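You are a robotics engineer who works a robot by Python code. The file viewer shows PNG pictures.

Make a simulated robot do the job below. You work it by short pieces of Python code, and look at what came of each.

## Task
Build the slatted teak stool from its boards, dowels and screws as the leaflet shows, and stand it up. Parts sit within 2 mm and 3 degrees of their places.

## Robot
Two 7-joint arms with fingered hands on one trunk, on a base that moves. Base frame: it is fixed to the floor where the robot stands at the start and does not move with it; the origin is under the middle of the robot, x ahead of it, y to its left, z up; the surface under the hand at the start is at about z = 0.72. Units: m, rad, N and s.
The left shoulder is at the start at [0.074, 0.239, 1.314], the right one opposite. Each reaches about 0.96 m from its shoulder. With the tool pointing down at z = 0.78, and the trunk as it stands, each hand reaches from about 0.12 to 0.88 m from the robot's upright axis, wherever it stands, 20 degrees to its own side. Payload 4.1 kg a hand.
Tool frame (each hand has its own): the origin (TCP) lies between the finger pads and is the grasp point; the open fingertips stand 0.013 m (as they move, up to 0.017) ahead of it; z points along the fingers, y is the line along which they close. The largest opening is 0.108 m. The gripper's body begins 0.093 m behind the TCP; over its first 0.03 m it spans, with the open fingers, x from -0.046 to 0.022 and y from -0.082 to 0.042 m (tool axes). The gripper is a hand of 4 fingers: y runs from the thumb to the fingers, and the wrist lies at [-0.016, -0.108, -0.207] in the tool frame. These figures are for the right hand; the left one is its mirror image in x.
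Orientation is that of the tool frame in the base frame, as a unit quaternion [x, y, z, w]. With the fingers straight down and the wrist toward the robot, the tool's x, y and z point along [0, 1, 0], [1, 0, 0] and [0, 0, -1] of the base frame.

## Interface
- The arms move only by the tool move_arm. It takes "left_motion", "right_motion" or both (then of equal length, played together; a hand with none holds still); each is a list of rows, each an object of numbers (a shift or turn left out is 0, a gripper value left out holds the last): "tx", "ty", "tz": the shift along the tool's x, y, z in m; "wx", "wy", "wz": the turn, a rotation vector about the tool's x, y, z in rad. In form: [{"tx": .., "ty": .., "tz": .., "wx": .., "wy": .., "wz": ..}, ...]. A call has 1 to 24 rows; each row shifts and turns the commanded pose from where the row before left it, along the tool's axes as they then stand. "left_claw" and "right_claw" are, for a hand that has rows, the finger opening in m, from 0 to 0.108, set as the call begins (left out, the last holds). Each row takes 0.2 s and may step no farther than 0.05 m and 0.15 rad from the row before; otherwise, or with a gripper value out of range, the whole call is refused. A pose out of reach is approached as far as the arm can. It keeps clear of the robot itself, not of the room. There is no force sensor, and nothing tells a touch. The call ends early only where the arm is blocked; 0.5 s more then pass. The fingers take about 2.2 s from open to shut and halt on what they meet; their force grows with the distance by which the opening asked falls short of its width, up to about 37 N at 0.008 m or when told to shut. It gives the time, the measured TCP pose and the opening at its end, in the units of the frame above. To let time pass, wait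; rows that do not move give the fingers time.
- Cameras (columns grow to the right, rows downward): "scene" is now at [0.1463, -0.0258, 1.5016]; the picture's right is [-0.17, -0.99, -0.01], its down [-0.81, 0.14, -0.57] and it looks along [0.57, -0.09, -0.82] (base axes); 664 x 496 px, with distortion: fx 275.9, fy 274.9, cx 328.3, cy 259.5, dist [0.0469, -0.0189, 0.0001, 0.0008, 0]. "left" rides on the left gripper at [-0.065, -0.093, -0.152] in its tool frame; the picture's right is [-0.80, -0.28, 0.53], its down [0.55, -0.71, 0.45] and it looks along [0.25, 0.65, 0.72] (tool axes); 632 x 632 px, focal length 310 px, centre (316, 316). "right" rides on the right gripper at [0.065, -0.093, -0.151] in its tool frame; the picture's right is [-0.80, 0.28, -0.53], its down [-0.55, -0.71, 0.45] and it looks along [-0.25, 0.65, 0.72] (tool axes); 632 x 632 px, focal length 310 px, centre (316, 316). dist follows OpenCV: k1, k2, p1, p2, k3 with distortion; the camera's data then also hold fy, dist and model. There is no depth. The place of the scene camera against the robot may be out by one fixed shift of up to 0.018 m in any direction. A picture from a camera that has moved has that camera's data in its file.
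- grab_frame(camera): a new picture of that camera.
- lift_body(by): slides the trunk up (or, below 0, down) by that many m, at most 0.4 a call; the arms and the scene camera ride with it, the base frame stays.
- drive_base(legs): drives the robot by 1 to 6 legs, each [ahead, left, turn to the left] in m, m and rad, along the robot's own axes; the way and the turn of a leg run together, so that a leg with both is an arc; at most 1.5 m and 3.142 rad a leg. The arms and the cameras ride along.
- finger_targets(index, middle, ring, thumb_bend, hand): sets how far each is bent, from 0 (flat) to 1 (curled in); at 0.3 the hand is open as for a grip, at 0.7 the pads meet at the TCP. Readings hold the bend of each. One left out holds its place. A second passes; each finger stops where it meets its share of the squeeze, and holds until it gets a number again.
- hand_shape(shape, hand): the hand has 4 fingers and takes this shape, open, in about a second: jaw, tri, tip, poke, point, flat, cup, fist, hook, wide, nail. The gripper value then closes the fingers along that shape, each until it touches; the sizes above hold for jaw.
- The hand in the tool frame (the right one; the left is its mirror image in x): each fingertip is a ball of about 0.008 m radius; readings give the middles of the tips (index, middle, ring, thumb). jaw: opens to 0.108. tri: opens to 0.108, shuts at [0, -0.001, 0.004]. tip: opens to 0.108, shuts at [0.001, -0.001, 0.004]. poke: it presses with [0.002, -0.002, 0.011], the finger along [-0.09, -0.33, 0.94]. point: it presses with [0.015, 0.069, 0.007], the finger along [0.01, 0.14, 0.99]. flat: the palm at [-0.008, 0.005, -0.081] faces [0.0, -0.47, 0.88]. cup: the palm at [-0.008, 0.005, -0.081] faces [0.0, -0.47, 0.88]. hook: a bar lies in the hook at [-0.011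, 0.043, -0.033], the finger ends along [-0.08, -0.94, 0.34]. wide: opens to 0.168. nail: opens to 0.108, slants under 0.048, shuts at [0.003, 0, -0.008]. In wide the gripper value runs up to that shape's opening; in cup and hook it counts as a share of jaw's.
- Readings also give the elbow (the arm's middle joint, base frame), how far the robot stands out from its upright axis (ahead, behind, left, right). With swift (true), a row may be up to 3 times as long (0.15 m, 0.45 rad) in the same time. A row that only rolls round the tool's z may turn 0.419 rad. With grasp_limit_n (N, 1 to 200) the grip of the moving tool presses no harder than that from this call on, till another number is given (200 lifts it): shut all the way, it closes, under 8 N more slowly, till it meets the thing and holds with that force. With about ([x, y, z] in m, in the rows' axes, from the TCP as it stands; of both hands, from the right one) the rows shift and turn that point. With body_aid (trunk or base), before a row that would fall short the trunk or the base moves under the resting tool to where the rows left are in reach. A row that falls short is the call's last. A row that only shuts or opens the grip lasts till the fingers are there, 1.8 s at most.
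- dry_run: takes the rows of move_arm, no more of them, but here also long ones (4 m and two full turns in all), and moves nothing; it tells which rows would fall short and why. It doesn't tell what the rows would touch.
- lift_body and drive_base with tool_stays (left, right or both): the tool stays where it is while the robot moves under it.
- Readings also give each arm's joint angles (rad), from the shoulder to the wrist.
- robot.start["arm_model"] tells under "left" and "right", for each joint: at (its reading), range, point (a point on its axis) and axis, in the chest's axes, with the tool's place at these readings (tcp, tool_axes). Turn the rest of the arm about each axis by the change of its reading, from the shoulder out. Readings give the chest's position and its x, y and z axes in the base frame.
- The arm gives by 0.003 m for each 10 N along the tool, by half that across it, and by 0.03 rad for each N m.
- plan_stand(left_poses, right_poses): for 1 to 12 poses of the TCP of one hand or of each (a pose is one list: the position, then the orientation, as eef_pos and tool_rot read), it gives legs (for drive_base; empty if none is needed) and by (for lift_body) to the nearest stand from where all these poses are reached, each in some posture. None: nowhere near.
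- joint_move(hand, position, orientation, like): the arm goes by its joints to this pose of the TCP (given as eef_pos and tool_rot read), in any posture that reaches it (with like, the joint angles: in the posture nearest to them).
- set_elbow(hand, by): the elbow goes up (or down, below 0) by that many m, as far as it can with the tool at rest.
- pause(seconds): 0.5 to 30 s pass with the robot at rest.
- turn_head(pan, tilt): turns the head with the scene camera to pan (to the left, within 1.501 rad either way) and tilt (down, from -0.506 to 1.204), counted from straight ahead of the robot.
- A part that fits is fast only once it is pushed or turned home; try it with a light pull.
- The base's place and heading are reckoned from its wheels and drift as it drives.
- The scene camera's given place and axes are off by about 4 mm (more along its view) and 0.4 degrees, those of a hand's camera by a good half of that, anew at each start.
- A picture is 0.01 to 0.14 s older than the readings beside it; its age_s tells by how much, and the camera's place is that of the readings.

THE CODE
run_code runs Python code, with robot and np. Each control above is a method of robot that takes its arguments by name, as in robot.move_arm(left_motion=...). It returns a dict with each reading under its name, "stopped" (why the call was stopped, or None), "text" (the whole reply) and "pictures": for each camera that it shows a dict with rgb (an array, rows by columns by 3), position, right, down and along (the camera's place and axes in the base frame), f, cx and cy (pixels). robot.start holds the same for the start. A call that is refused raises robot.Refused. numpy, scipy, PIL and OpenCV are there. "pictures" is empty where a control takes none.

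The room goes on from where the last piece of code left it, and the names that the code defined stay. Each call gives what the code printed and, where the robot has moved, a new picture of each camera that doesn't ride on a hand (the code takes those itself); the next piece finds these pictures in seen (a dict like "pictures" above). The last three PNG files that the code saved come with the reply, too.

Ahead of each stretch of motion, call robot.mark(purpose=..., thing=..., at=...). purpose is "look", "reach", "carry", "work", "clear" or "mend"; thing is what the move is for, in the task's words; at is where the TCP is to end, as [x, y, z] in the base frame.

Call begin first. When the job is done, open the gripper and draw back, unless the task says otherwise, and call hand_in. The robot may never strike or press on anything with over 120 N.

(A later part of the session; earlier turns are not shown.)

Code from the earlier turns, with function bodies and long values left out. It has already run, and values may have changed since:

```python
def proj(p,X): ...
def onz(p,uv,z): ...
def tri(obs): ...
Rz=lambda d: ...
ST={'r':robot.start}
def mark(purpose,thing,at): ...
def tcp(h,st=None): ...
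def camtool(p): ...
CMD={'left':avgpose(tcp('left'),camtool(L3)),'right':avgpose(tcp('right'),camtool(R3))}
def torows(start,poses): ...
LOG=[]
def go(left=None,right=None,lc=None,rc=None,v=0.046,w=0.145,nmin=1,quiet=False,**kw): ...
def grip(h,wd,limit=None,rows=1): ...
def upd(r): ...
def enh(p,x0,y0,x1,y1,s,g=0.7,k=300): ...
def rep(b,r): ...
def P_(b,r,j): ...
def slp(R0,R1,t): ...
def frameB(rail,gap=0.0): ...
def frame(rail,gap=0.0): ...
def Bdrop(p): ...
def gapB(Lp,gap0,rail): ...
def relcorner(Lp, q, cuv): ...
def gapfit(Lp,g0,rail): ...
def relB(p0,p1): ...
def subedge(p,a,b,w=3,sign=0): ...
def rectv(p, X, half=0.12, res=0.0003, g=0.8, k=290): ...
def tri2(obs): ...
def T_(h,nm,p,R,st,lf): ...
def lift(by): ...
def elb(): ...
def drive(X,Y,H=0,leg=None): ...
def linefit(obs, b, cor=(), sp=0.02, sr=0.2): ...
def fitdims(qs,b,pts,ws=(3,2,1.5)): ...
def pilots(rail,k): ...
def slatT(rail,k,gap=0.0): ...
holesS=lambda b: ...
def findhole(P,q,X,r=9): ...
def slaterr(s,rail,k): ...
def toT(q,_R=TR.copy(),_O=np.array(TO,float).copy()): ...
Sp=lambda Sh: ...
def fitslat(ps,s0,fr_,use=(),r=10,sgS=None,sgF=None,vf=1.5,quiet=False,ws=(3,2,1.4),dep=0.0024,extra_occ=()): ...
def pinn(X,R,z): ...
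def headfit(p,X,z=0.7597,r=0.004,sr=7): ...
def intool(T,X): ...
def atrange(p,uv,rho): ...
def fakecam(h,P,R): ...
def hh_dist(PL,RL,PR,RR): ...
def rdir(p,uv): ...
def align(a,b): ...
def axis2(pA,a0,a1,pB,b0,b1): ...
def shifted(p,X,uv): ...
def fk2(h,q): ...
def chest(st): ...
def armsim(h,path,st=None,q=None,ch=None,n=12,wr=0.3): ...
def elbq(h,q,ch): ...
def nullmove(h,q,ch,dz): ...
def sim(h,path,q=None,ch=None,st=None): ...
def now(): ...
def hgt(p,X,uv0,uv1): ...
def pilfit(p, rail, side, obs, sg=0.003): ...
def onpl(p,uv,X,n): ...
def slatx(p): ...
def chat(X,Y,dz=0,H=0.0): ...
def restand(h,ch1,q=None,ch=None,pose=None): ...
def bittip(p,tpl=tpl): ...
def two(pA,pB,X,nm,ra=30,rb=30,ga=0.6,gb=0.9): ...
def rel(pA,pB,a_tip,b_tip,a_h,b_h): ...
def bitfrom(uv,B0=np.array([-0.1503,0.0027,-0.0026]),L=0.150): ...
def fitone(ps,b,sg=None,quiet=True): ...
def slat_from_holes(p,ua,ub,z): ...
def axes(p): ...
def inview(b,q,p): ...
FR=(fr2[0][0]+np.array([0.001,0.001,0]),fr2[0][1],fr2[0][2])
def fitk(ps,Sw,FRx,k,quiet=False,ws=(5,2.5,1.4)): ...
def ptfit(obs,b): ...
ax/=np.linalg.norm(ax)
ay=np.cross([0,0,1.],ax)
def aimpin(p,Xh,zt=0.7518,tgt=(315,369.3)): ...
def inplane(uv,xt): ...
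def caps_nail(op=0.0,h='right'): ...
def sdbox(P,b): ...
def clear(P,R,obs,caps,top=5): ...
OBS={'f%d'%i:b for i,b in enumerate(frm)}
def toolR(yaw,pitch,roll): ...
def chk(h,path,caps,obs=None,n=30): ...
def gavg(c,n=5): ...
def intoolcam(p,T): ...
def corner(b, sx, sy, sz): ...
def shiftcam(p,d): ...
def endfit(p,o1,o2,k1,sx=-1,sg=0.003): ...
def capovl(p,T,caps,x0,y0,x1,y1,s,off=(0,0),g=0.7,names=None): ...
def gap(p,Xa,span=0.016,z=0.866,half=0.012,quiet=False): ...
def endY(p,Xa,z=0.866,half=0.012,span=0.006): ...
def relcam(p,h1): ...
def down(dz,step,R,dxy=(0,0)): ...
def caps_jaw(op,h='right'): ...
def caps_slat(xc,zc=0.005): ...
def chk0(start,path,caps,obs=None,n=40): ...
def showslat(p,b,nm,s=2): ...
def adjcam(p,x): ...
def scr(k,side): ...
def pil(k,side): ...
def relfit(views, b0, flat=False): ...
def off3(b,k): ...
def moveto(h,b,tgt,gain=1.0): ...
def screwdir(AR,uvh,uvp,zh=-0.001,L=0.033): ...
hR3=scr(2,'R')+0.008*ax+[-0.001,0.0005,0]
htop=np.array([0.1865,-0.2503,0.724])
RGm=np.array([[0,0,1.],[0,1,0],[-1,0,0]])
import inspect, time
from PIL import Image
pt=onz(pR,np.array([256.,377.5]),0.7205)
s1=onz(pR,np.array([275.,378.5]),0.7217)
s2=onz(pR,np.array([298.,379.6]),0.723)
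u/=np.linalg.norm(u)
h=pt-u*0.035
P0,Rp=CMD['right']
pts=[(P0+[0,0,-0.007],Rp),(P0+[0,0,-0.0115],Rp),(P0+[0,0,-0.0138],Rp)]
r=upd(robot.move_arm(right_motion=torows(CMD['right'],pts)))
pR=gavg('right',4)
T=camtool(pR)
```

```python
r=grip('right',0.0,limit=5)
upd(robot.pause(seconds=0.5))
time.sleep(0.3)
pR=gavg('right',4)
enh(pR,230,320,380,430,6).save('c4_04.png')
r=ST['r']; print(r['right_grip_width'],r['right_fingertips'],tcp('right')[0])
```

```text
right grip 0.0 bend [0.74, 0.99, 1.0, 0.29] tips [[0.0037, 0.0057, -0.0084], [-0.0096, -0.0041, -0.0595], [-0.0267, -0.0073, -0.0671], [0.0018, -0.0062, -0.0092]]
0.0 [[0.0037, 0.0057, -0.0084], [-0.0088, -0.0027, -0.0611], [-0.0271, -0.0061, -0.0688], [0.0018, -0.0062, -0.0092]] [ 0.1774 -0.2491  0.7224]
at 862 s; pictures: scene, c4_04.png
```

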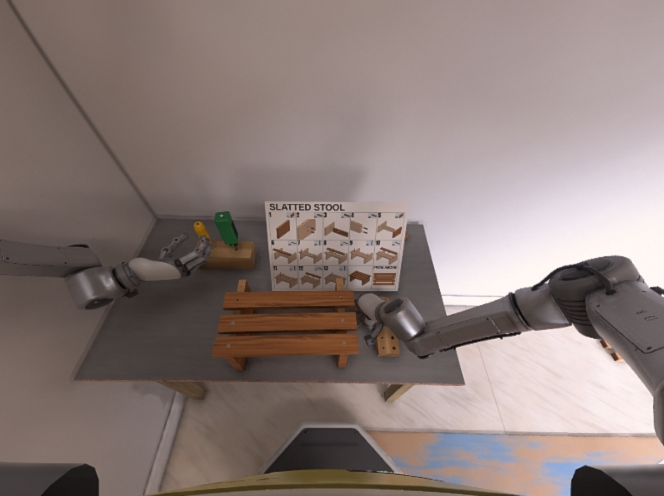

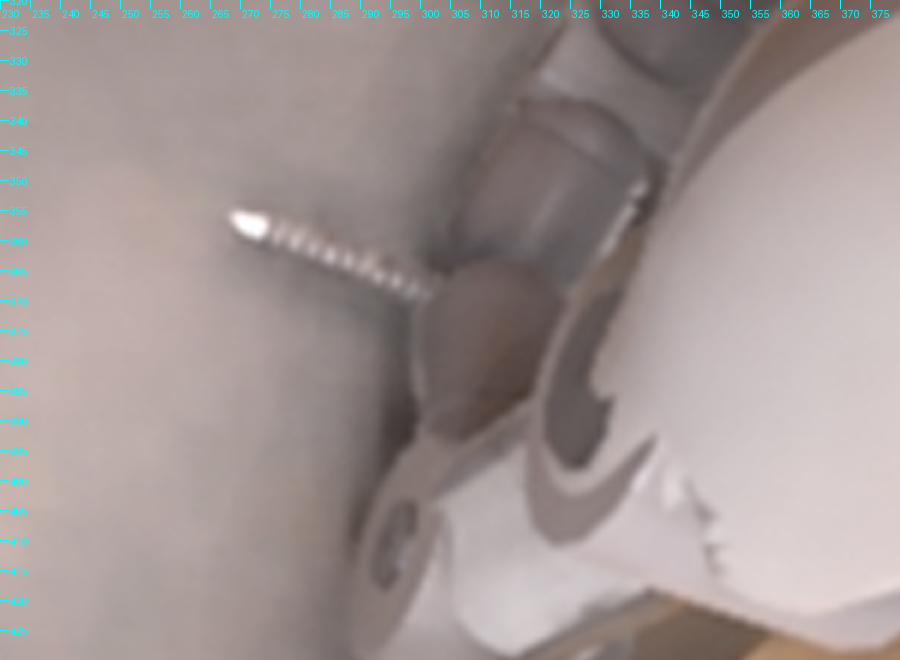

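```python
P0,Rp=CMD['right']
mark('mend','dropped screw',[P0[0],P0[1],0.76])
pts=[(P0+[0,0,0.008*i],Rp) for i in (1,2,3,4)]
for P,R in pts: print(clear(P+[0,0,0.002],R,OBS,caps_nail(0),3))
r=upd(robot.move_arm(right_motion=torows(CMD['right'],pts))); CMD['right']=pts[-1]
print(r.get('stopped'),tcp('right')[0],r['right_fingertips'],r['right_grip_width'])
time.sleep(0.4)
pR=gavg('right',4)
enh(pR,230,320,380,430,6).save('c4_05.png')
```

```text
[(6.9, 'th2', 'rack'), (7.7, 'idx1', 'table'), (9.5, 'th1', 'table')]
[(7.1, 'th2', 'rack'), (10.1, 'th1', 'rack'), (15.7, 'idx1', 'table')]
[(9.8, 'th2', 'rack'), (12.8, 'th1', 'rack'), (21.8, 'rng3', 'rack')]
[(14.7, 'th2', 'rack'), (16.8, 'idx3', 's3'), (17.7, 'th1', 'rack')]
None [ 0.179  -0.2489  0.7546] [[0.0037, 0.0057, -0.0084], [-0.0088, -0.0027, -0.0611], [-0.0271, -0.0061, -0.0688], [0.0018, -0.0062, -0.0092]] 0.0
at 863 s; pictures: scene, c4_05.png
```

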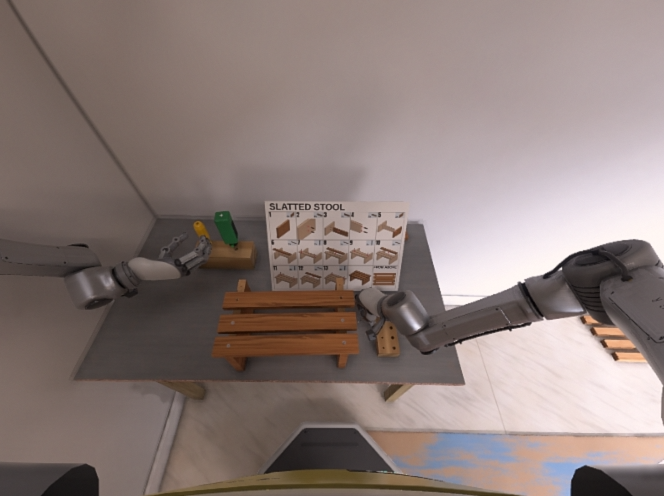

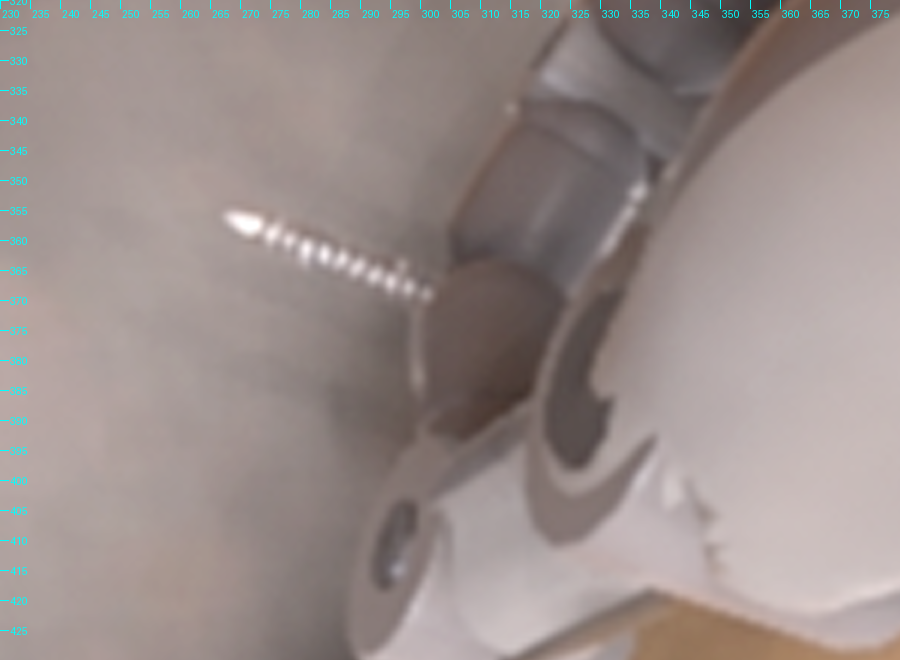

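```python
T=camtool(pR); AR=intoolcam(pR,T)
ptT=onz(AR,np.array([267.5,355.7]),0.001); nkT=onz(AR,np.array([301.,369.]),-0.0015)
print(ptT,nkT); dT=(ptT-nkT)/np.linalg.norm(ptT-nkT); print(dT, 'head',ptT-0.035*dT)
pL=gavg('left',4)
Image.fromarray(np.asarray(pL['rgb']).astype(np.uint8)).save('c4_06.png')
print(pL['position'],hR3,proj(pL,hR3))
print(RGm)
```

```text
[ 0.0299 -0.0014  0.001 ] [ 0.0089  0.0013 -0.0015]
[ 0.9847 -0.1289  0.1173] head [-0.0045  0.0031 -0.0031]
[0.1859 0.356  0.8989] [ 0.183  -0.1657  0.8659] [303.691  115.9528]
[[ 0.  0.  1.]
 [ 0.  1.  0.]
 [-1.  0.  0.]]
at 863 s; pictures: c4_06.png
```

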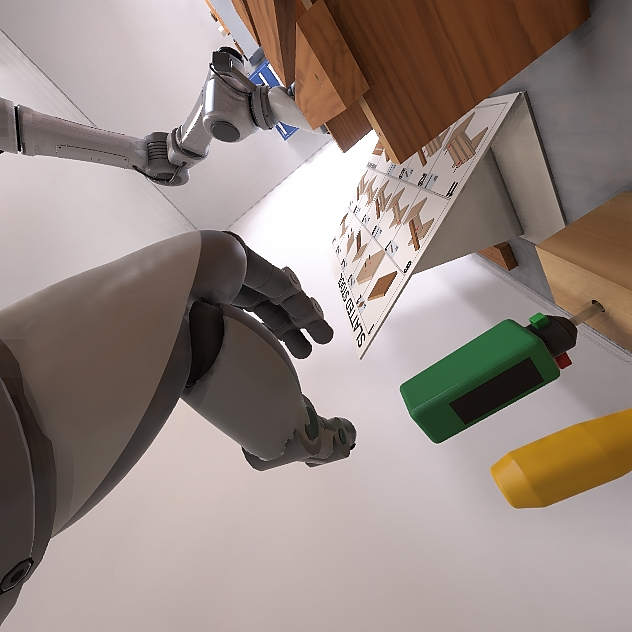

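```python
hdT=ptT-0.035*dT
capsS=caps_nail(0)+[('scr',hdT,ptT,0.002)]
st=now()
for psi in (30,40,50,60):
    R0=Rz(psi)@RGm; R=align(R0@dT,np.array([0,0,-1.]))@R0
    Pin=hR3+[0,0,-0.008]-R@ptT
    print('psi',psi,Pin,'cam',Pin+R@np.array([0.065,-0.093,-0.151]))
    print(clear(Pin,R,OBS,caps_nail(0),6))
    path=[(np.array([0.179,-0.262,0.79]),Rp),(np.array([0.179,-0.272,0.86]),Rp),(np.array([0.18,-0.25,0.93]),slp(Rp,R,0.3)),(Pin+[0,-0.01,0.045],slp(Rp,R,0.85)),(Pin+[0,0,0.03],R),(Pin,R)]
    sim('right',path,st=st)
```

```text
psi 30 [ 0.1865 -0.1666  0.8876] cam [ 0.0919 -0.3193  0.8294]
[(-0.4, 'th2', 's3'), (2.6, 'th1', 's3'), (3.7, 'idx3', 's2'), (4.7, 'idx2', 's2'), (5.9, 'idx1', 's3'), (5.9, 'idx2', 's3')]
  [ 0.179 -0.262  0.79 ] [ 0.93  0.78 -1.97  1.76 -0.11 -0.71  1.75] elb [ 0.055 -0.563  1.227] wr [ 0.1  -0.32  1.  ] mg 0.60 j3
  [ 0.179 -0.272  0.86 ] [ 1.05  0.89 -2.    1.97 -0.03 -0.77  1.72] elb [ 0.062 -0.586  1.284] wr [ 0.1  -0.33  1.07] mg 0.54 j4
  [ 0.18 -0.25  0.93] [ 1.02  0.95 -2.01  2.07 -0.56 -0.91  1.58] elb [ 0.047 -0.605  1.288] wr [ 0.04 -0.33  1.1 ] mg 0.44 j4
  [ 0.186 -0.177  0.933] [ 1.    0.77 -2.07  1.66 -1.58 -0.96  1.59] elb [ 0.069 -0.554  1.244] wr [ 0.04 -0.35  0.98] mg 0.49 j3
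  [ 0.186 -0.167  0.918] [ 1.03  0.69 -2.12  1.48 -1.81 -1.04  1.61] elb [ 0.082 -0.526  1.235] wr [ 0.06 -0.36  0.94] mg 0.44 j3
  [ 0.186 -0.167  0.888] [ 0.98  0.64 -2.13  1.37 -1.84 -1.07  1.65] elb [ 0.076 -0.514  1.212] wr [ 0.06 -0.36  0.91] mg 0.44 j3
psi 40 [ 0.1866 -0.166   0.8876] cam [ 0.1199 -0.3328  0.8294]
[(-0.4, 'th2', 's3'), (2.6, 'th1', 's3'), (3.8, 'idx3', 's2'), (4.8, 'idx2', 's2'), (6.1, 'idx1', 's3'), (6.1, 'idx2', 's3')]
  [ 0.179 -0.262  0.79 ] [ 0.93  0.78 -1.97  1.76 -0.11 -0.71  1.75] elb [ 0.055 -0.563  1.227] wr [ 0.1  -0.32  1.  ] mg 0.60 j3
  [ 0.179 -0.272  0.86 ] [ 1.05  0.89 -2.    1.97 -0.03 -0.77  1.72] elb [ 0.062 -0.586  1.284] wr [ 0.1  -0.33  1.07] mg 0.54 j4
  [ 0.18 -0.25  0.93] [ 0.99  0.98 -1.97  2.04 -0.64 -0.81  1.6 ] elb [ 0.037 -0.615  1.286] wr [ 0.04 -0.35  1.09] mg 0.47 j4
  [ 0.187 -0.176  0.933] [ 1.    0.8  -1.99  1.59 -1.86 -0.87  1.83] elb [ 0.066 -0.563  1.252] wr [ 0.07 -0.37  0.98] mg 0.57 j3
  [ 0.187 -0.166  0.918] [ 1.03  0.71 -2.04  1.41 -2.1  -1.    1.85] elb [ 0.083 -0.531  1.243] wr [ 0.1  -0.38  0.94] mg 0.52 j3
  [ 0.187 -0.166  0.888] [ 0.99  0.65 -2.05  1.3  -2.12 -1.04  1.87] elb [ 0.078 -0.518  1.219] wr [ 0.1  -0.38  0.91] mg 0.52 j3
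psi 50 [ 0.1865 -0.1654  0.8876] cam [ 0.1499 -0.3413  0.8294]
[(-0.4, 'th2', 's3'), (2.6, 'th1', 's3'), (3.8, 'idx3', 's2'), (4.8, 'idx2', 's2'), (6.6, 'idx1', 's3'), (6.6, 'idx2', 's3')]
  [ 0.179 -0.262  0.79 ] [ 0.93  0.78 -1.97  1.76 -0.11 -0.71  1.75] elb [ 0.055 -0.563  1.227] wr [ 0.1  -0.32  1.  ] mg 0.60 j3
  [ 0.179 -0.272  0.86 ] [ 1.05  0.89 -2.    1.97 -0.03 -0.77  1.72] elb [ 0.062 -0.586  1.284] wr [ 0.1  -0.33  1.07] mg 0.54 j4
  [ 0.18 -0.25  0.93] [ 0.95  1.01 -1.92  2.01 -0.73 -0.71  1.64] elb [ 0.026 -0.626  1.283] wr [ 0.04 -0.36  1.09] mg 0.50 j4
  [ 0.187 -0.175  0.933] [ 1.01  0.81 -1.93  1.52 -2.15 -0.85  2.1 ] elb [ 0.068 -0.565  1.258] wr [ 0.1  -0.39  0.98] mg 0.64 j3
  [ 0.187 -0.165  0.918] [ 1.04  0.71 -1.97  1.33 -2.38 -1.02  2.08] elb [ 0.085 -0.529  1.246] wr [ 0.14 -0.39  0.94] mg 0.48 j5
  [ 0.187 -0.165  0.888] [ 0.99  0.65 -1.96  1.22 -2.41 -1.07  2.1 ] elb [ 0.081 -0.516  1.221] wr [ 0.14 -0.39  0.91] mg 0.46 j5
psi 60 [ 0.1864 -0.1648  0.8876] cam [ 0.1809 -0.3443  0.8294]
[(-0.5, 'th2', 's3'), (2.5, 'th1', 's3'), (3.8, 'idx3', 's2'), (4.8, 'idx2', 's2'), (7.0, 'idx1', 's3'), (7.1, 'idx2', 's3')]
  [ 0.179 -0.262  0.79 ] [ 0.93  0.78 -1.97  1.76 -0.11 -0.71  1.75] elb [ 0.055 -0.563  1.227] wr [ 0.1  -0.32  1.  ] mg 0.60 j3
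  [ 0.179 -0.272  0.86 ] [ 1.05  0.89 -2.    1.97 -0.03 -0.77  1.72] elb [ 0.062 -0.586  1.284] wr [ 0.1  -0.33  1.07] mg 0.54 j4
  [ 0.18 -0.25  0.93] [ 0.9   1.03 -1.85  1.97 -0.82 -0.61  1.69] elb [ 0.013 -0.636  1.278] wr [ 0.05 -0.37  1.08] mg 0.54 j4
  [ 0.186 -0.175  0.933] [ 1.01  0.8  -1.86  1.45 -2.42 -0.89  2.34] elb [ 0.071 -0.562  1.26 ] wr [ 0.13 -0.4   0.97] mg 0.45 j5
  [ 0.186 -0.165  0.918] [ 1.03  0.69 -1.88  1.24 -2.64 -1.11  2.29] elb [ 0.088 -0.522  1.244] wr [ 0.18 -0.4   0.94] mg 0.22 j5
  [ 0.186 -0.165  0.888] [ 0.98  0.63 -1.87  1.13 -2.67 -1.15  2.29] elb [ 0.083 -0.507  1.218] wr [ 0.18 -0.4   0.91] mg 0.20 j5
at 863 s; pictures: none, as the robot has not moved
```

```python
psi=40; R0=Rz(psi)@RGm; Rin=align(R0@dT,np.array([0,0,-1.]))@R0
Pin=hR3+[0,0,-0.008]-Rin@ptT
Rv=slp(Rp,Rin,0.8)
path=[(np.array([0.179,-0.256,0.785]),Rp),(np.array([0.179,-0.272,0.84]),Rp),(np.array([0.18,-0.258,0.91]),slp(Rp,Rin,0.22)),(np.array([0.183,-0.21,0.93]),slp(Rp,Rin,0.55)),(Pin+[0,-0.004,0.032],Rv)]
chk('right',path,capsS,n=60)
print(clear(*path[-1],OBS,capsS,4))
mark('carry','screw for slat 3',path[-1][0])
go(right=path,v=0.035,w=0.12)
time.sleep(0.4)
pR=gavg('right',4); pL=gavg('left',4)
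Image.fromarray(np.asarray(pR['rgb']).astype(np.uint8)).save('c4_07.png')
enh(pR,200,280,380,430,5).save('c4_08.png')
enh(pL,270,80,390,170,8).save('c4_09.png')
print(proj(pR,hR3))
```

```text
[((8.9, 'idx3', 's3'), np.float64(0.03)), ((10.1, 'idx3', 's3'), np.float64(0.05)), ((11.6, 'idx3', 's3'), np.float64(0.02)), ((11.6, 'idx3', 's3'), np.float64(0.07)), ((13.3, 'th2', 'rack'), np.float64(0.0)), ((13.9, 'idx3', 's3'), np.float64(0.08))]
[(24.6, 'scr', 's3'), (30.3, 'th2', 's3'), (33.3, 'th1', 's3'), (39.1, 'scr', 'f2')]
rows 21 t 867.7
right tcp [ 0.1866 -0.1707  0.9203] off(mm) [ 0.1 -0.7  0.7] rot(mrad) [3. 8. 1.] grip 0.0 q [ 1.03  0.75 -2.1   1.61 -1.67 -0.93  1.76]
[218.8304 362.5042]
at 868 s; pictures: scene, c4_07.png, c4_08.png, c4_09.png
```

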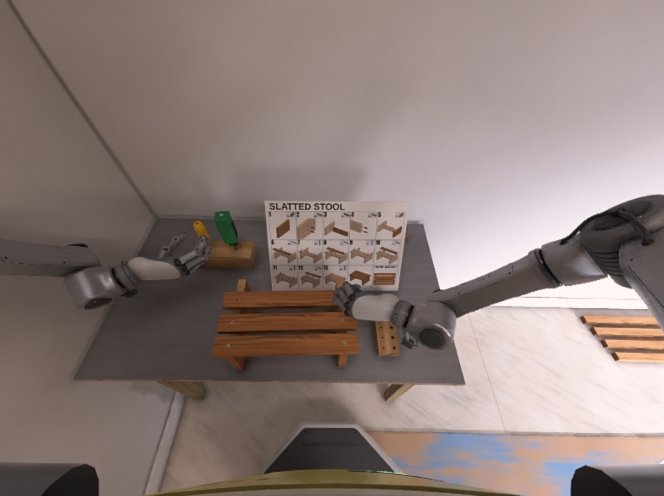

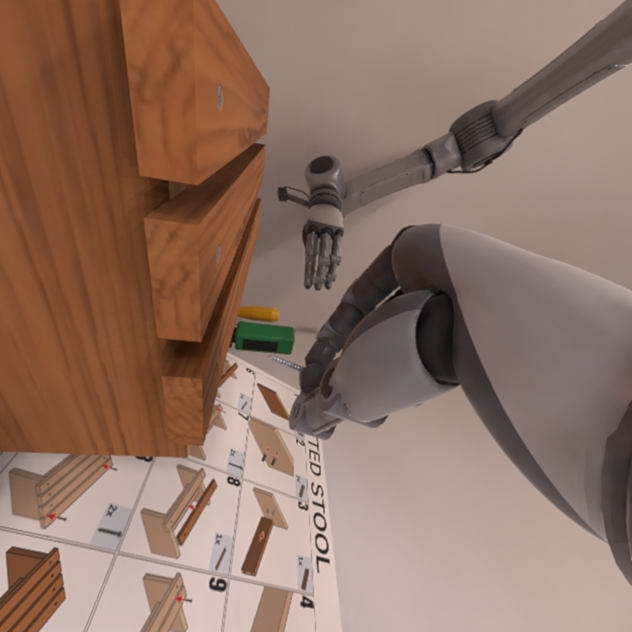

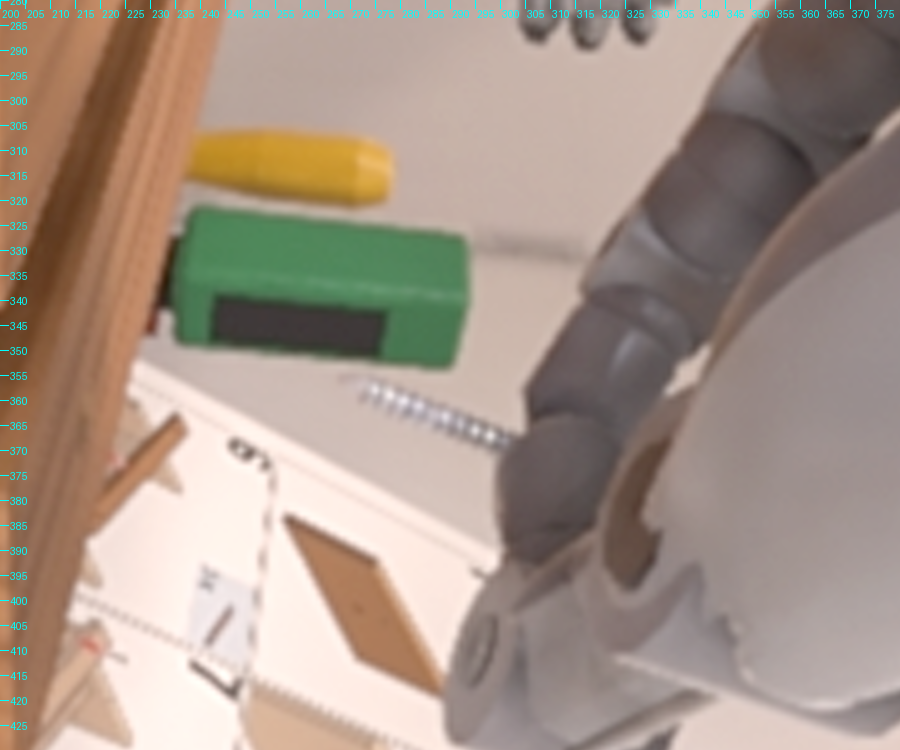

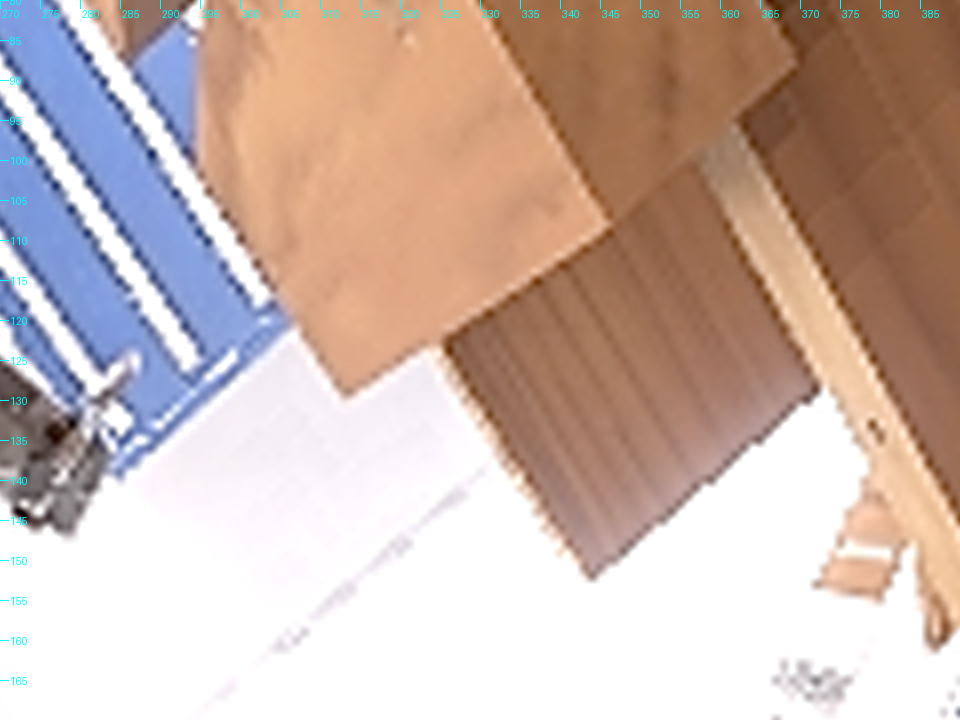

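```python
enh(pR,150,320,250,460,7).save('c4_10.png')
enh(pR,130,190,250,350,6).save('c4_11.png')
T=camtool(pR)
print('pred pt L',proj(pL,T[0]+T[1]@ptT),'neck',proj(pL,T[0]+T[1]@nkT))
print(pR['position'])
for k in ['s2','s3']:
    b=OBS[k]
    print(k,[ (sx,sy,sz,np.round(proj(pR,corner(b,sx,sy,sz)),1)) for sx in(-1,) for sy in (-1,1) for sz in (-1,1)])
```

```text
pred pt L [284.3211 123.1864] neck [276.5557 137.2508]
[ 0.0632 -0.3102  0.8899]
s2 [(-1, -1, -1, array([148.6, 226.3])), (-1, -1, 1, array([200. , 233.5])), (-1, 1, -1, array([161.5, 339.5])), (-1, 1, 1, array([203. , 343.1]))]
s3 [(-1, -1, -1, array([165.6, 376.2])), (-1, -1, 1, array([203.8, 378.8])), (-1, 1, -1, array([173.1, 442.1])), (-1, 1, 1, array([205.6, 443.4]))]
at 868 s; pictures: c4_10.png, c4_11.png
```

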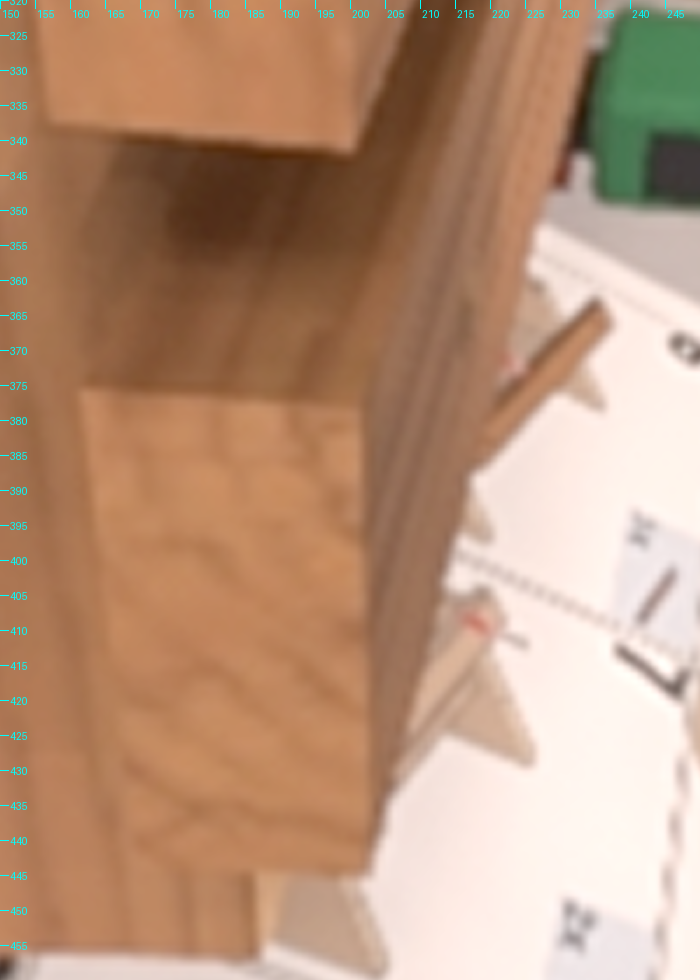

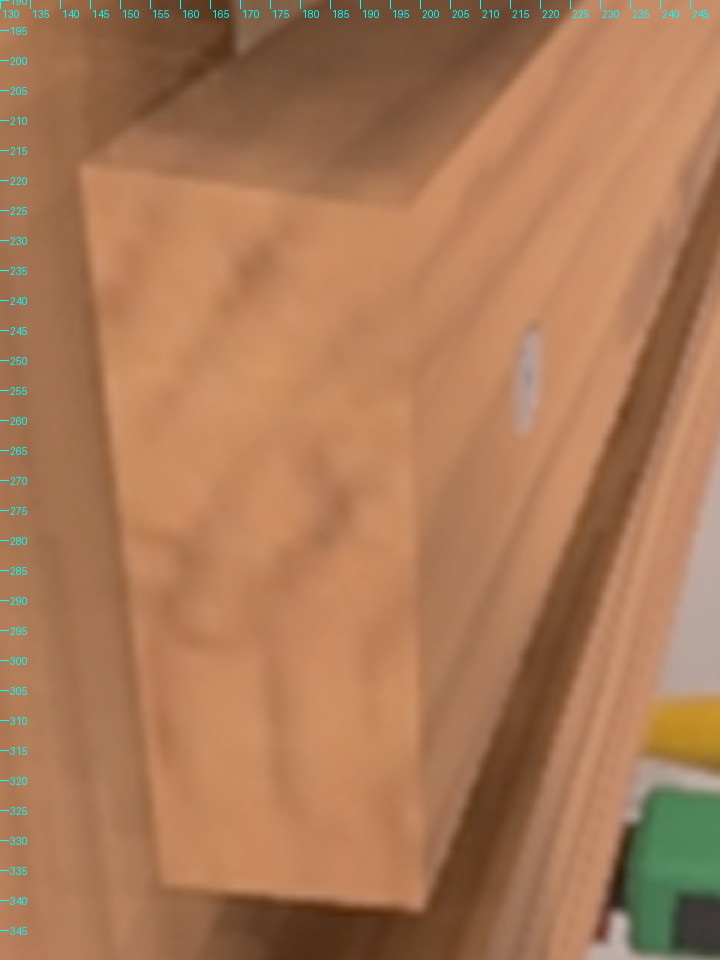

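```python
o1={(-1,-1):(143.2,217.3),(-1,1):(198.3,225.),(1,-1):(157.,337.5),(1,1):(200.5,341.7),'h':(218.,253.2)}
o2={(-1,-1):(161.5,375.3),(-1,1):(201.3,377.7),(1,-1):(169.5,443.7),(1,1):(202.8,444.7),'h':(216.5,364.5)}
Hc,Hw,x=endfit(pR,o1,o2,1,sg=0.005)
print(Hc,Hw)
T=camtool(pR)
X,res=tri([(pR,(267.5,355.5)),(pL,(287.,124.))]); print('pt tri',X,res,intool(T,X),'model',T[0]+T[1]@ptT)
enh(pL,265,105,305,145,20).save('c4_12.png')
```

```text
cam shift [ 3.8  4.  -0.2] slat off [ 5.7 -1.2] res [-0.2  0.3 -1.   0.3  0.6  0.1  0.4 -0.3  0.4 -0.4 -1.1  0.6 -0.3  1.   0.3 -0.2  0.9  0.1  0.8 -2.4]
[ 0.178  -0.1716  0.866 ] [ 0.1818 -0.1676  0.8659]
pt tri [ 0.1768 -0.1635  0.8918] [array([-2.1, -0.2]), array([-0.7,  0.6])] [0.0301 0.0009 0.0058] model [ 0.1737 -0.1677  0.893 ]
at 868 s; pictures: c4_12.png
```

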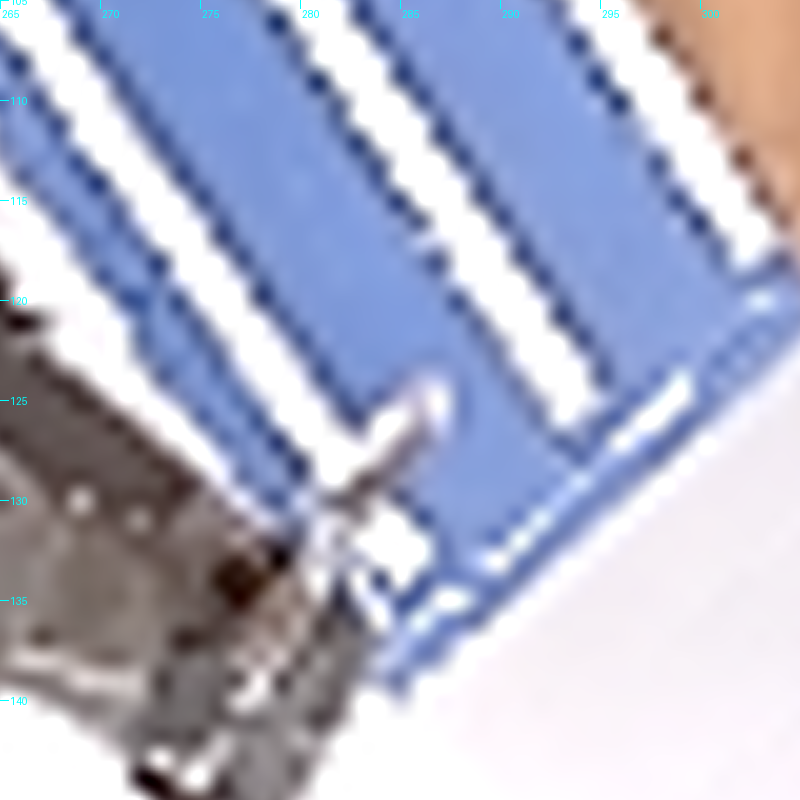

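```python
Sb=slatT(FR,2,0); S3=(Sb[0]+x[3]*ax+x[4]*ay,)+tuple(Sb[1:])
for sy in (-1,1):
    print(sy,proj(pL,corner(S3,-1,sy,1)),proj(pL,corner(OBS['s3'],1,sy,1)))
print('s2',[proj(pL,corner(slatT(FR,1,0),-1,sy,1)) for sy in(-1,1)])
print('B far top corner', [proj(pL,OBS['f2'][0]+OBS['f2'][1]@np.array([0.11,s1*0.065,s2*0.0096])) for s1 in (-1,1) for s2 in (-1,1)])
enh(pL,265,60,365,160,8).save('c4_13.png')
d=axis2(pR,np.array([267.5,355.5]),np.array([301.,369.]),pL,np.array([287.,124.]),np.array([281.,130.5])); print(d,T[1]@dT)
```

```text
-1 [292.7317 102.3624] [289.0057  20.8585]
1 [311.4442 131.162 ] [341.0877 109.3279]
s2 [array([264.0326,  58.132 ]), array([285.0914,  90.5454])]
B far top corner [array([419.3474,  91.6375]), array([414.609 ,  93.6543]), array([342.3098, 155.9341]), array([340.6091, 155.5475])]
[-0.0692  0.3774 -0.9234] [-0.3096  0.0682 -0.9484]
at 868 s; pictures: c4_13.png
```

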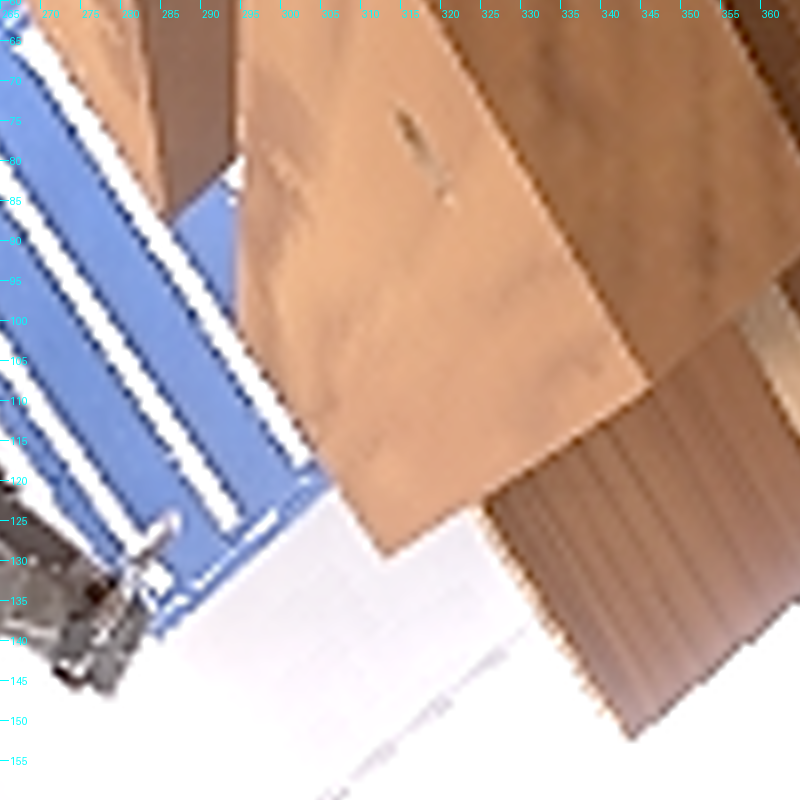

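```python
qR=shiftcam(pR,x[:3])
X,res=tri([(qR,(267.5,355.5)),(pL,(285.2,125.4))]); print(X,res,'cam frame',X-x[:3],'tool',intool(T,X-x[:3]))
d=axis2(pR,np.array([267.5,355.5]),np.array([301.,369.]),pL,np.array([287.,124.]),np.array([278.5,137.5])); print(d,T[1].T@d,dT)
print(T[0],CMD['right'][0])
```

```text
[ 0.1766 -0.1646  0.8933] [array([0.8, 0.1]), array([ 0.3, -0.2])] cam frame [ 0.1729 -0.1686  0.8934] tool [ 0.0298 -0.0018 -0.0003]
[-0.2534  0.1533 -0.9551] [ 0.9764 -0.074   0.203 ] [ 0.9847 -0.1289  0.1173]
[ 0.1861 -0.1709  0.9201] [ 0.1866 -0.17    0.9196]
at 868 s; pictures: none, as the robot has not moved
```

```python
ptT=np.array([0.0298,-0.0018,-0.0003]); dT=np.array([0.983,-0.11,0.145]); dT/=np.linalg.norm(dT)
R0=Rz(40)@RGm; Rin=align(R0@dT,np.array([0,0,-1.]))@R0
off=T[0]-CMD['right'][0]
Ph=Hc+[0,0,0.005]-Rin@ptT-off
print(Ph,clear(Ph,Rin,OBS,caps_nail(0),3))
mark('carry','screw for slat 3',Ph)
go(right=[(Ph+[0,0,0.008],slp(Rv,Rin,0.8)),(Ph,Rin)],v=0.02,w=0.1)
time.sleep(0.4)
pR=gavg('right',4); pL=gavg('left',4)
enh(pR,200,250,330,420,5).save('c4_14.png')
enh(pL,265,80,335,150,12).save('c4_15.png')
T=camtool(pR)
for k,b in [('s2',slatT(FR,1,0)),('s3',S3)]:
    print(k,[ (sy,sz,np.round(proj(shiftcam(pR,x[:3]),corner(b,-1,sy,sz)),1)) for sy in (-1,1) for sz in (-1,1)])
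print(T[0]+T[1]@ptT, Hc, pR['position'])
```

```text
[ 0.183  -0.1689  0.9   ] [(12.9, 'th2', 's3'), (15.9, 'th1', 's3'), (16.2, 'idx3', 's2')]
rows 6 t 869.3
right tcp [ 0.1814 -0.1686  0.9003] off(mm) [-1.5  0.3  0.3] rot(mrad) [4. 2. 0.] grip 0.0 q [ 1.08  0.64 -2.2   1.39 -1.97 -1.07  1.77]
s2 [(-1, -1, array([304.8, 182.9])), (-1, 1, array([341.1, 202.4])), (1, -1, array([257.7, 289.3])), (1, 1, array([292.6, 304.7]))]
s3 [(-1, -1, array([241. , 326.9])), (-1, 1, array([275.6, 341.1])), (1, -1, array([202.4, 414.1])), (1, 1, array([235.6, 425.3]))]
[ 0.1777 -0.1708  0.8707] [ 0.178  -0.1716  0.866 ] [ 0.1153 -0.3372  0.8482]
at 869 s; pictures: scene, c4_14.png, c4_15.png
```

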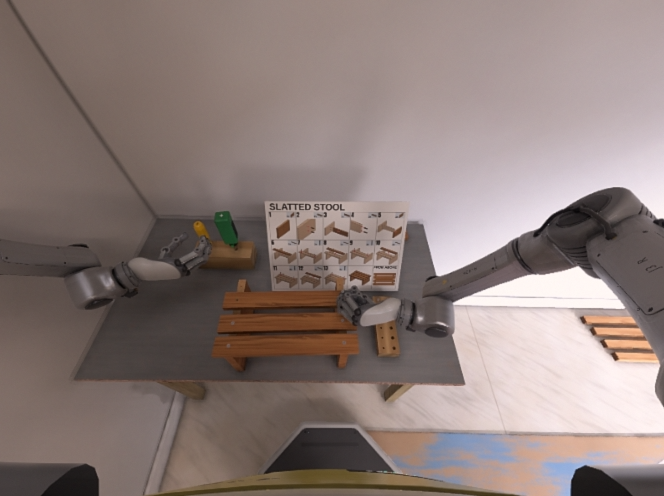

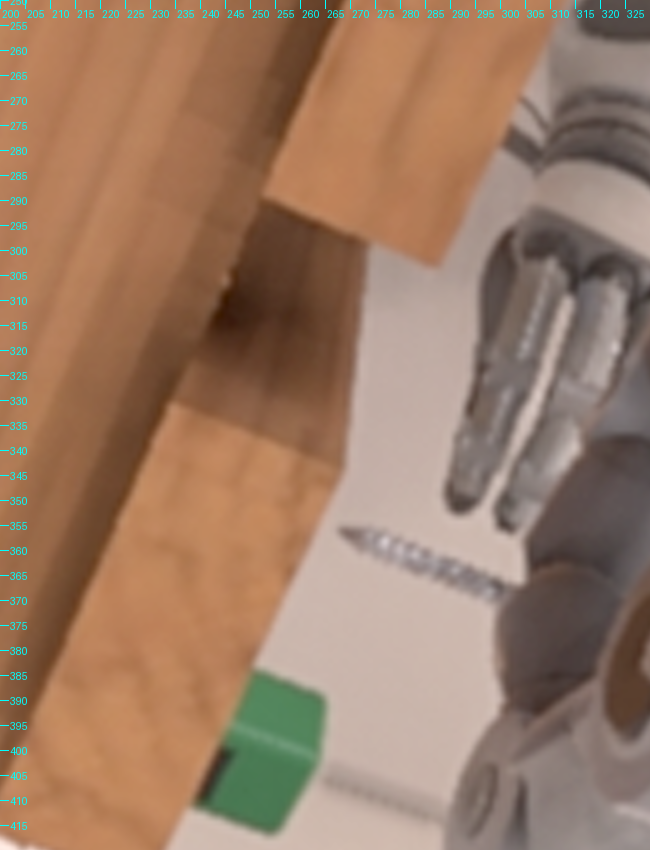

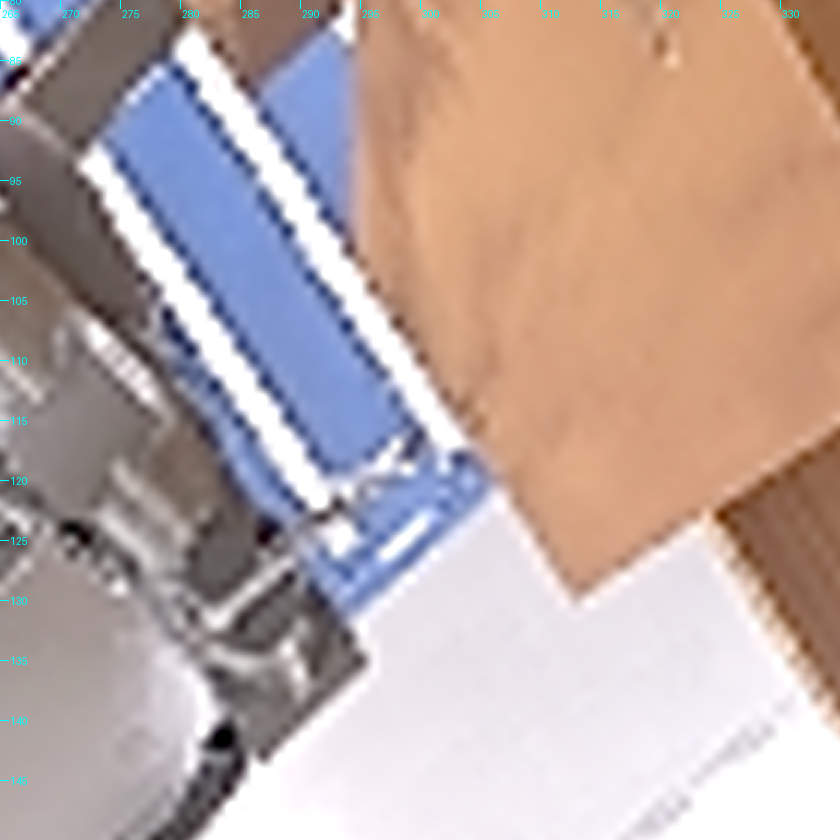

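```python
enh(pR,180,380,260,440,10).save('c4_16.png')
enh(pR,280,165,360,225,10).save('c4_17.png')
```

```text
at 869 s; pictures: c4_16.png, c4_17.png
```

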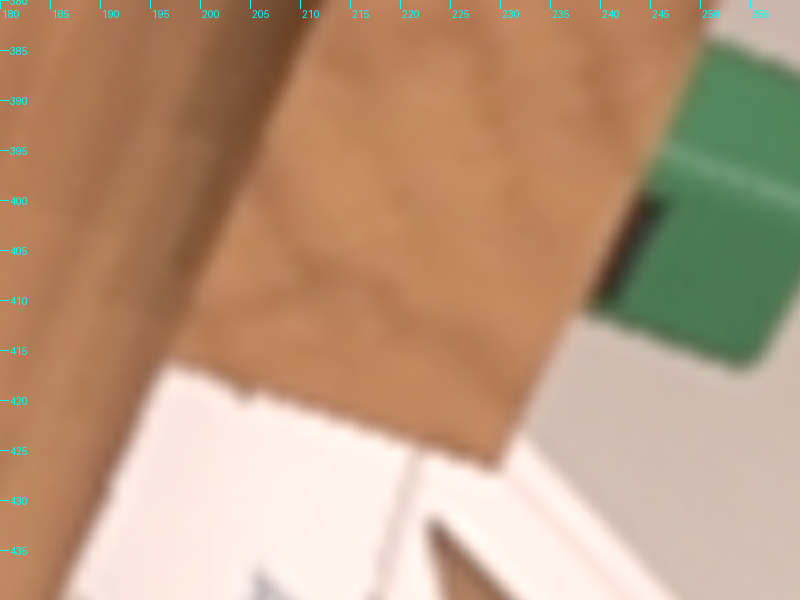

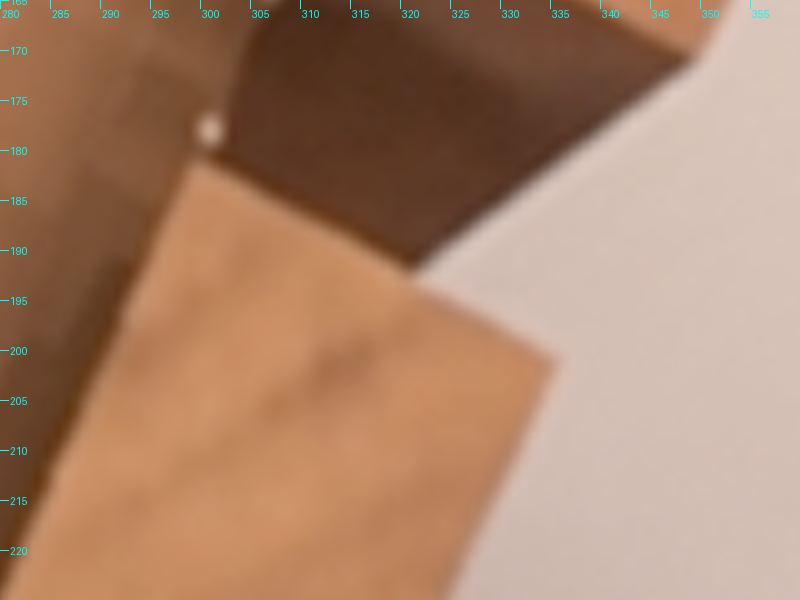

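```python
o1={(-1,-1):(299.5,180.5),(-1,1):(336.,200.8),(1,-1):(252.5,289.),(1,1):(287.7,303.5)}
o2={(-1,-1):(234.,330.),(-1,1):(268.7,344.),(1,-1):(196.8,416.),(1,1):(229.8,427.)}
Hc,Hw,x=endfit(pR,o1,o2,1,sg=0.005)
ptc=T[0]+T[1]@ptT
print('hole',Hc,Hw,'pt',ptc,'diff',np.round((Hc-ptc)*1000,1), proj(pR,ptc))
qR=shiftcam(pR,x[:3])
X,res=tri([(qR,(267.3,355.7)),(pL,(298.7,117.2))]); print(X,res,np.round((Hw-X)*1000,1))
print(proj(pL,Hw)+[1.8,-1.4])
```

```text
cam shift [3.3 4.7 2. ] slat off [ 6.7 -0.5] res [-0.   0.4  0.3 -0.1 -0.1 -0.6 -0.   0.4  0.   0.   0.3  0.1 -0.3 -0.2 -0.1 -0.1]
hole [ 0.1795 -0.1715  0.8639] [ 0.1828 -0.1668  0.8659] pt [ 0.1777 -0.1708  0.8707] diff [ 1.8 -0.6 -6.8] [268.4311 355.5066]
[ 0.1805 -0.1684  0.8718] [array([0., 0.]), array([ 0., -0.])] [ 2.3  1.7 -6. ]
[304.8405 114.3128]
at 869 s; pictures: none, as the robot has not moved
```

```python
P0=CMD['right'][0].copy()
d=np.array([0.0019,0.0001,0])
mark('work','screw for slat 3',P0+d+[0,0,-0.0105])
pts=[(P0+d+[0,0,-0.002],Rin),(P0+d+[0,0,-0.005],Rin),(P0+d+[0,0,-0.0075],Rin),(P0+d+[0,0,-0.0092],Rin),(P0+d+[0,0,-0.0105],Rin)]
r=upd(robot.move_arm(right_motion=torows(CMD['right'],pts))); CMD['right']=pts[-1]
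print(r.get('stopped'),np.round((tcp('right')[0]-CMD['right'][0])*1000,1),r['right_fingertips'])
time.sleep(0.4)
pR=gavg('right',4); pL=gavg('left',4)
enh(pR,210,270,330,440,5).save('c4_18.png')
enh(pL,265,80,335,150,12).save('c4_19.png')
```

```text
None [-0.2 -1.6  0.4] [[0.0036, 0.0058, -0.0073], [-0.0088, -0.0027, -0.0611], [-0.0276, -0.0048, -0.0696], [0.0018, -0.0062, -0.0092]]
at 871 s; pictures: scene, c4_18.png, c4_19.png
```

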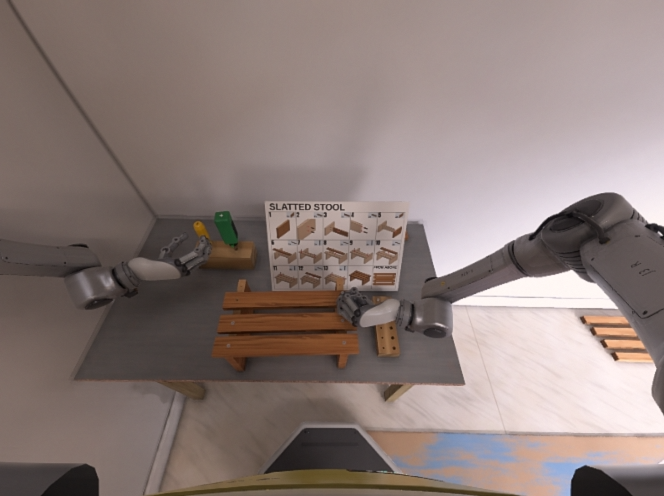

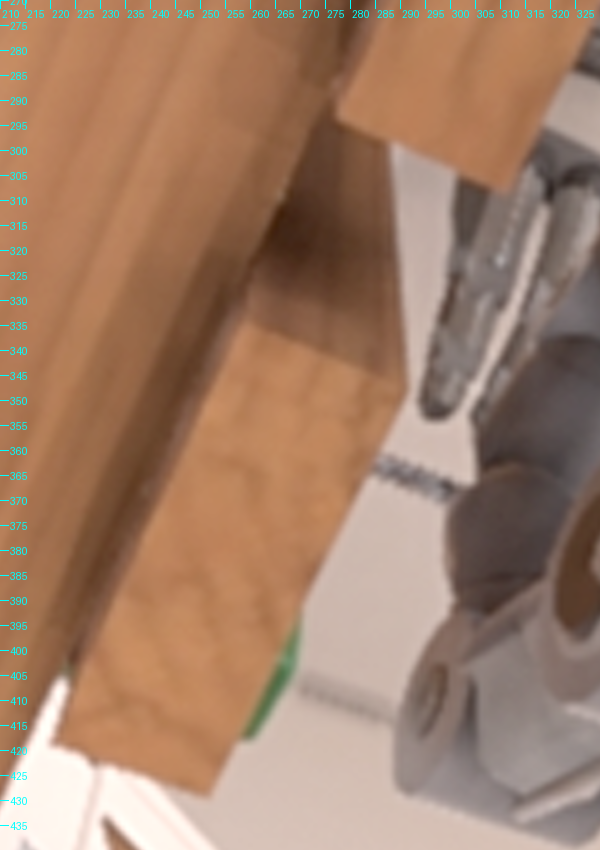

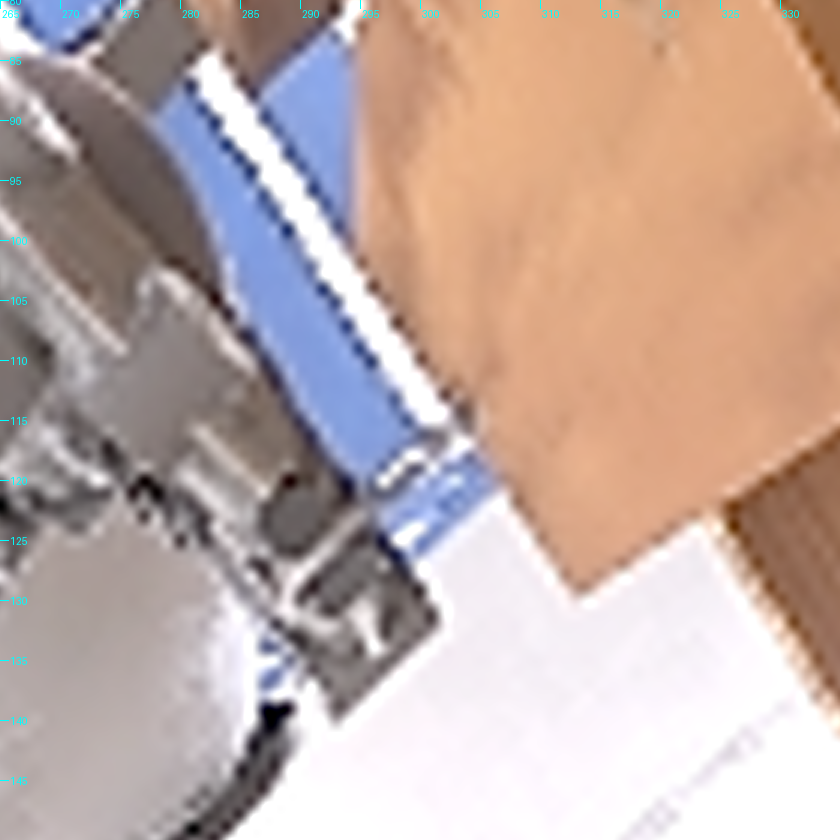

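```python
T=camtool(pR)
o1={(1,-1):(277.3,293.3),(1,1):(311.7,308.)}
o2={(-1,-1):(258.,333.5),(-1,1):(291.7,347.7),(1,-1):(220.3,418.5),(1,1):(252.,429.3)}
enh(pR,305,170,385,230,10).save('c4_20.png')
enh(pR,270,345,320,385,16).save('c4_21.png')
Hc,Hw,x=endfit(pR,o1,o2,1,sg=0.005)
ptc=T[0]+T[1]@ptT
print('hole',Hc,Hw,'pt',ptc,'diff',np.round((Hc-ptc)*1000,1))
```

```text
cam shift [3.9 6.4 2.6] slat off [6.9 0.4] res [-0.3 -0.3 -0.2  0.2  0.3  0.6  0.5  0.1 -0.4 -0.2  0.1 -0.3]
hole [ 0.1791 -0.1722  0.8633] [ 0.183  -0.1659  0.8659] pt [ 0.1798 -0.1719  0.8599] diff [-0.8 -0.3  3.3]
at 871 s; pictures: c4_20.png, c4_21.png
```

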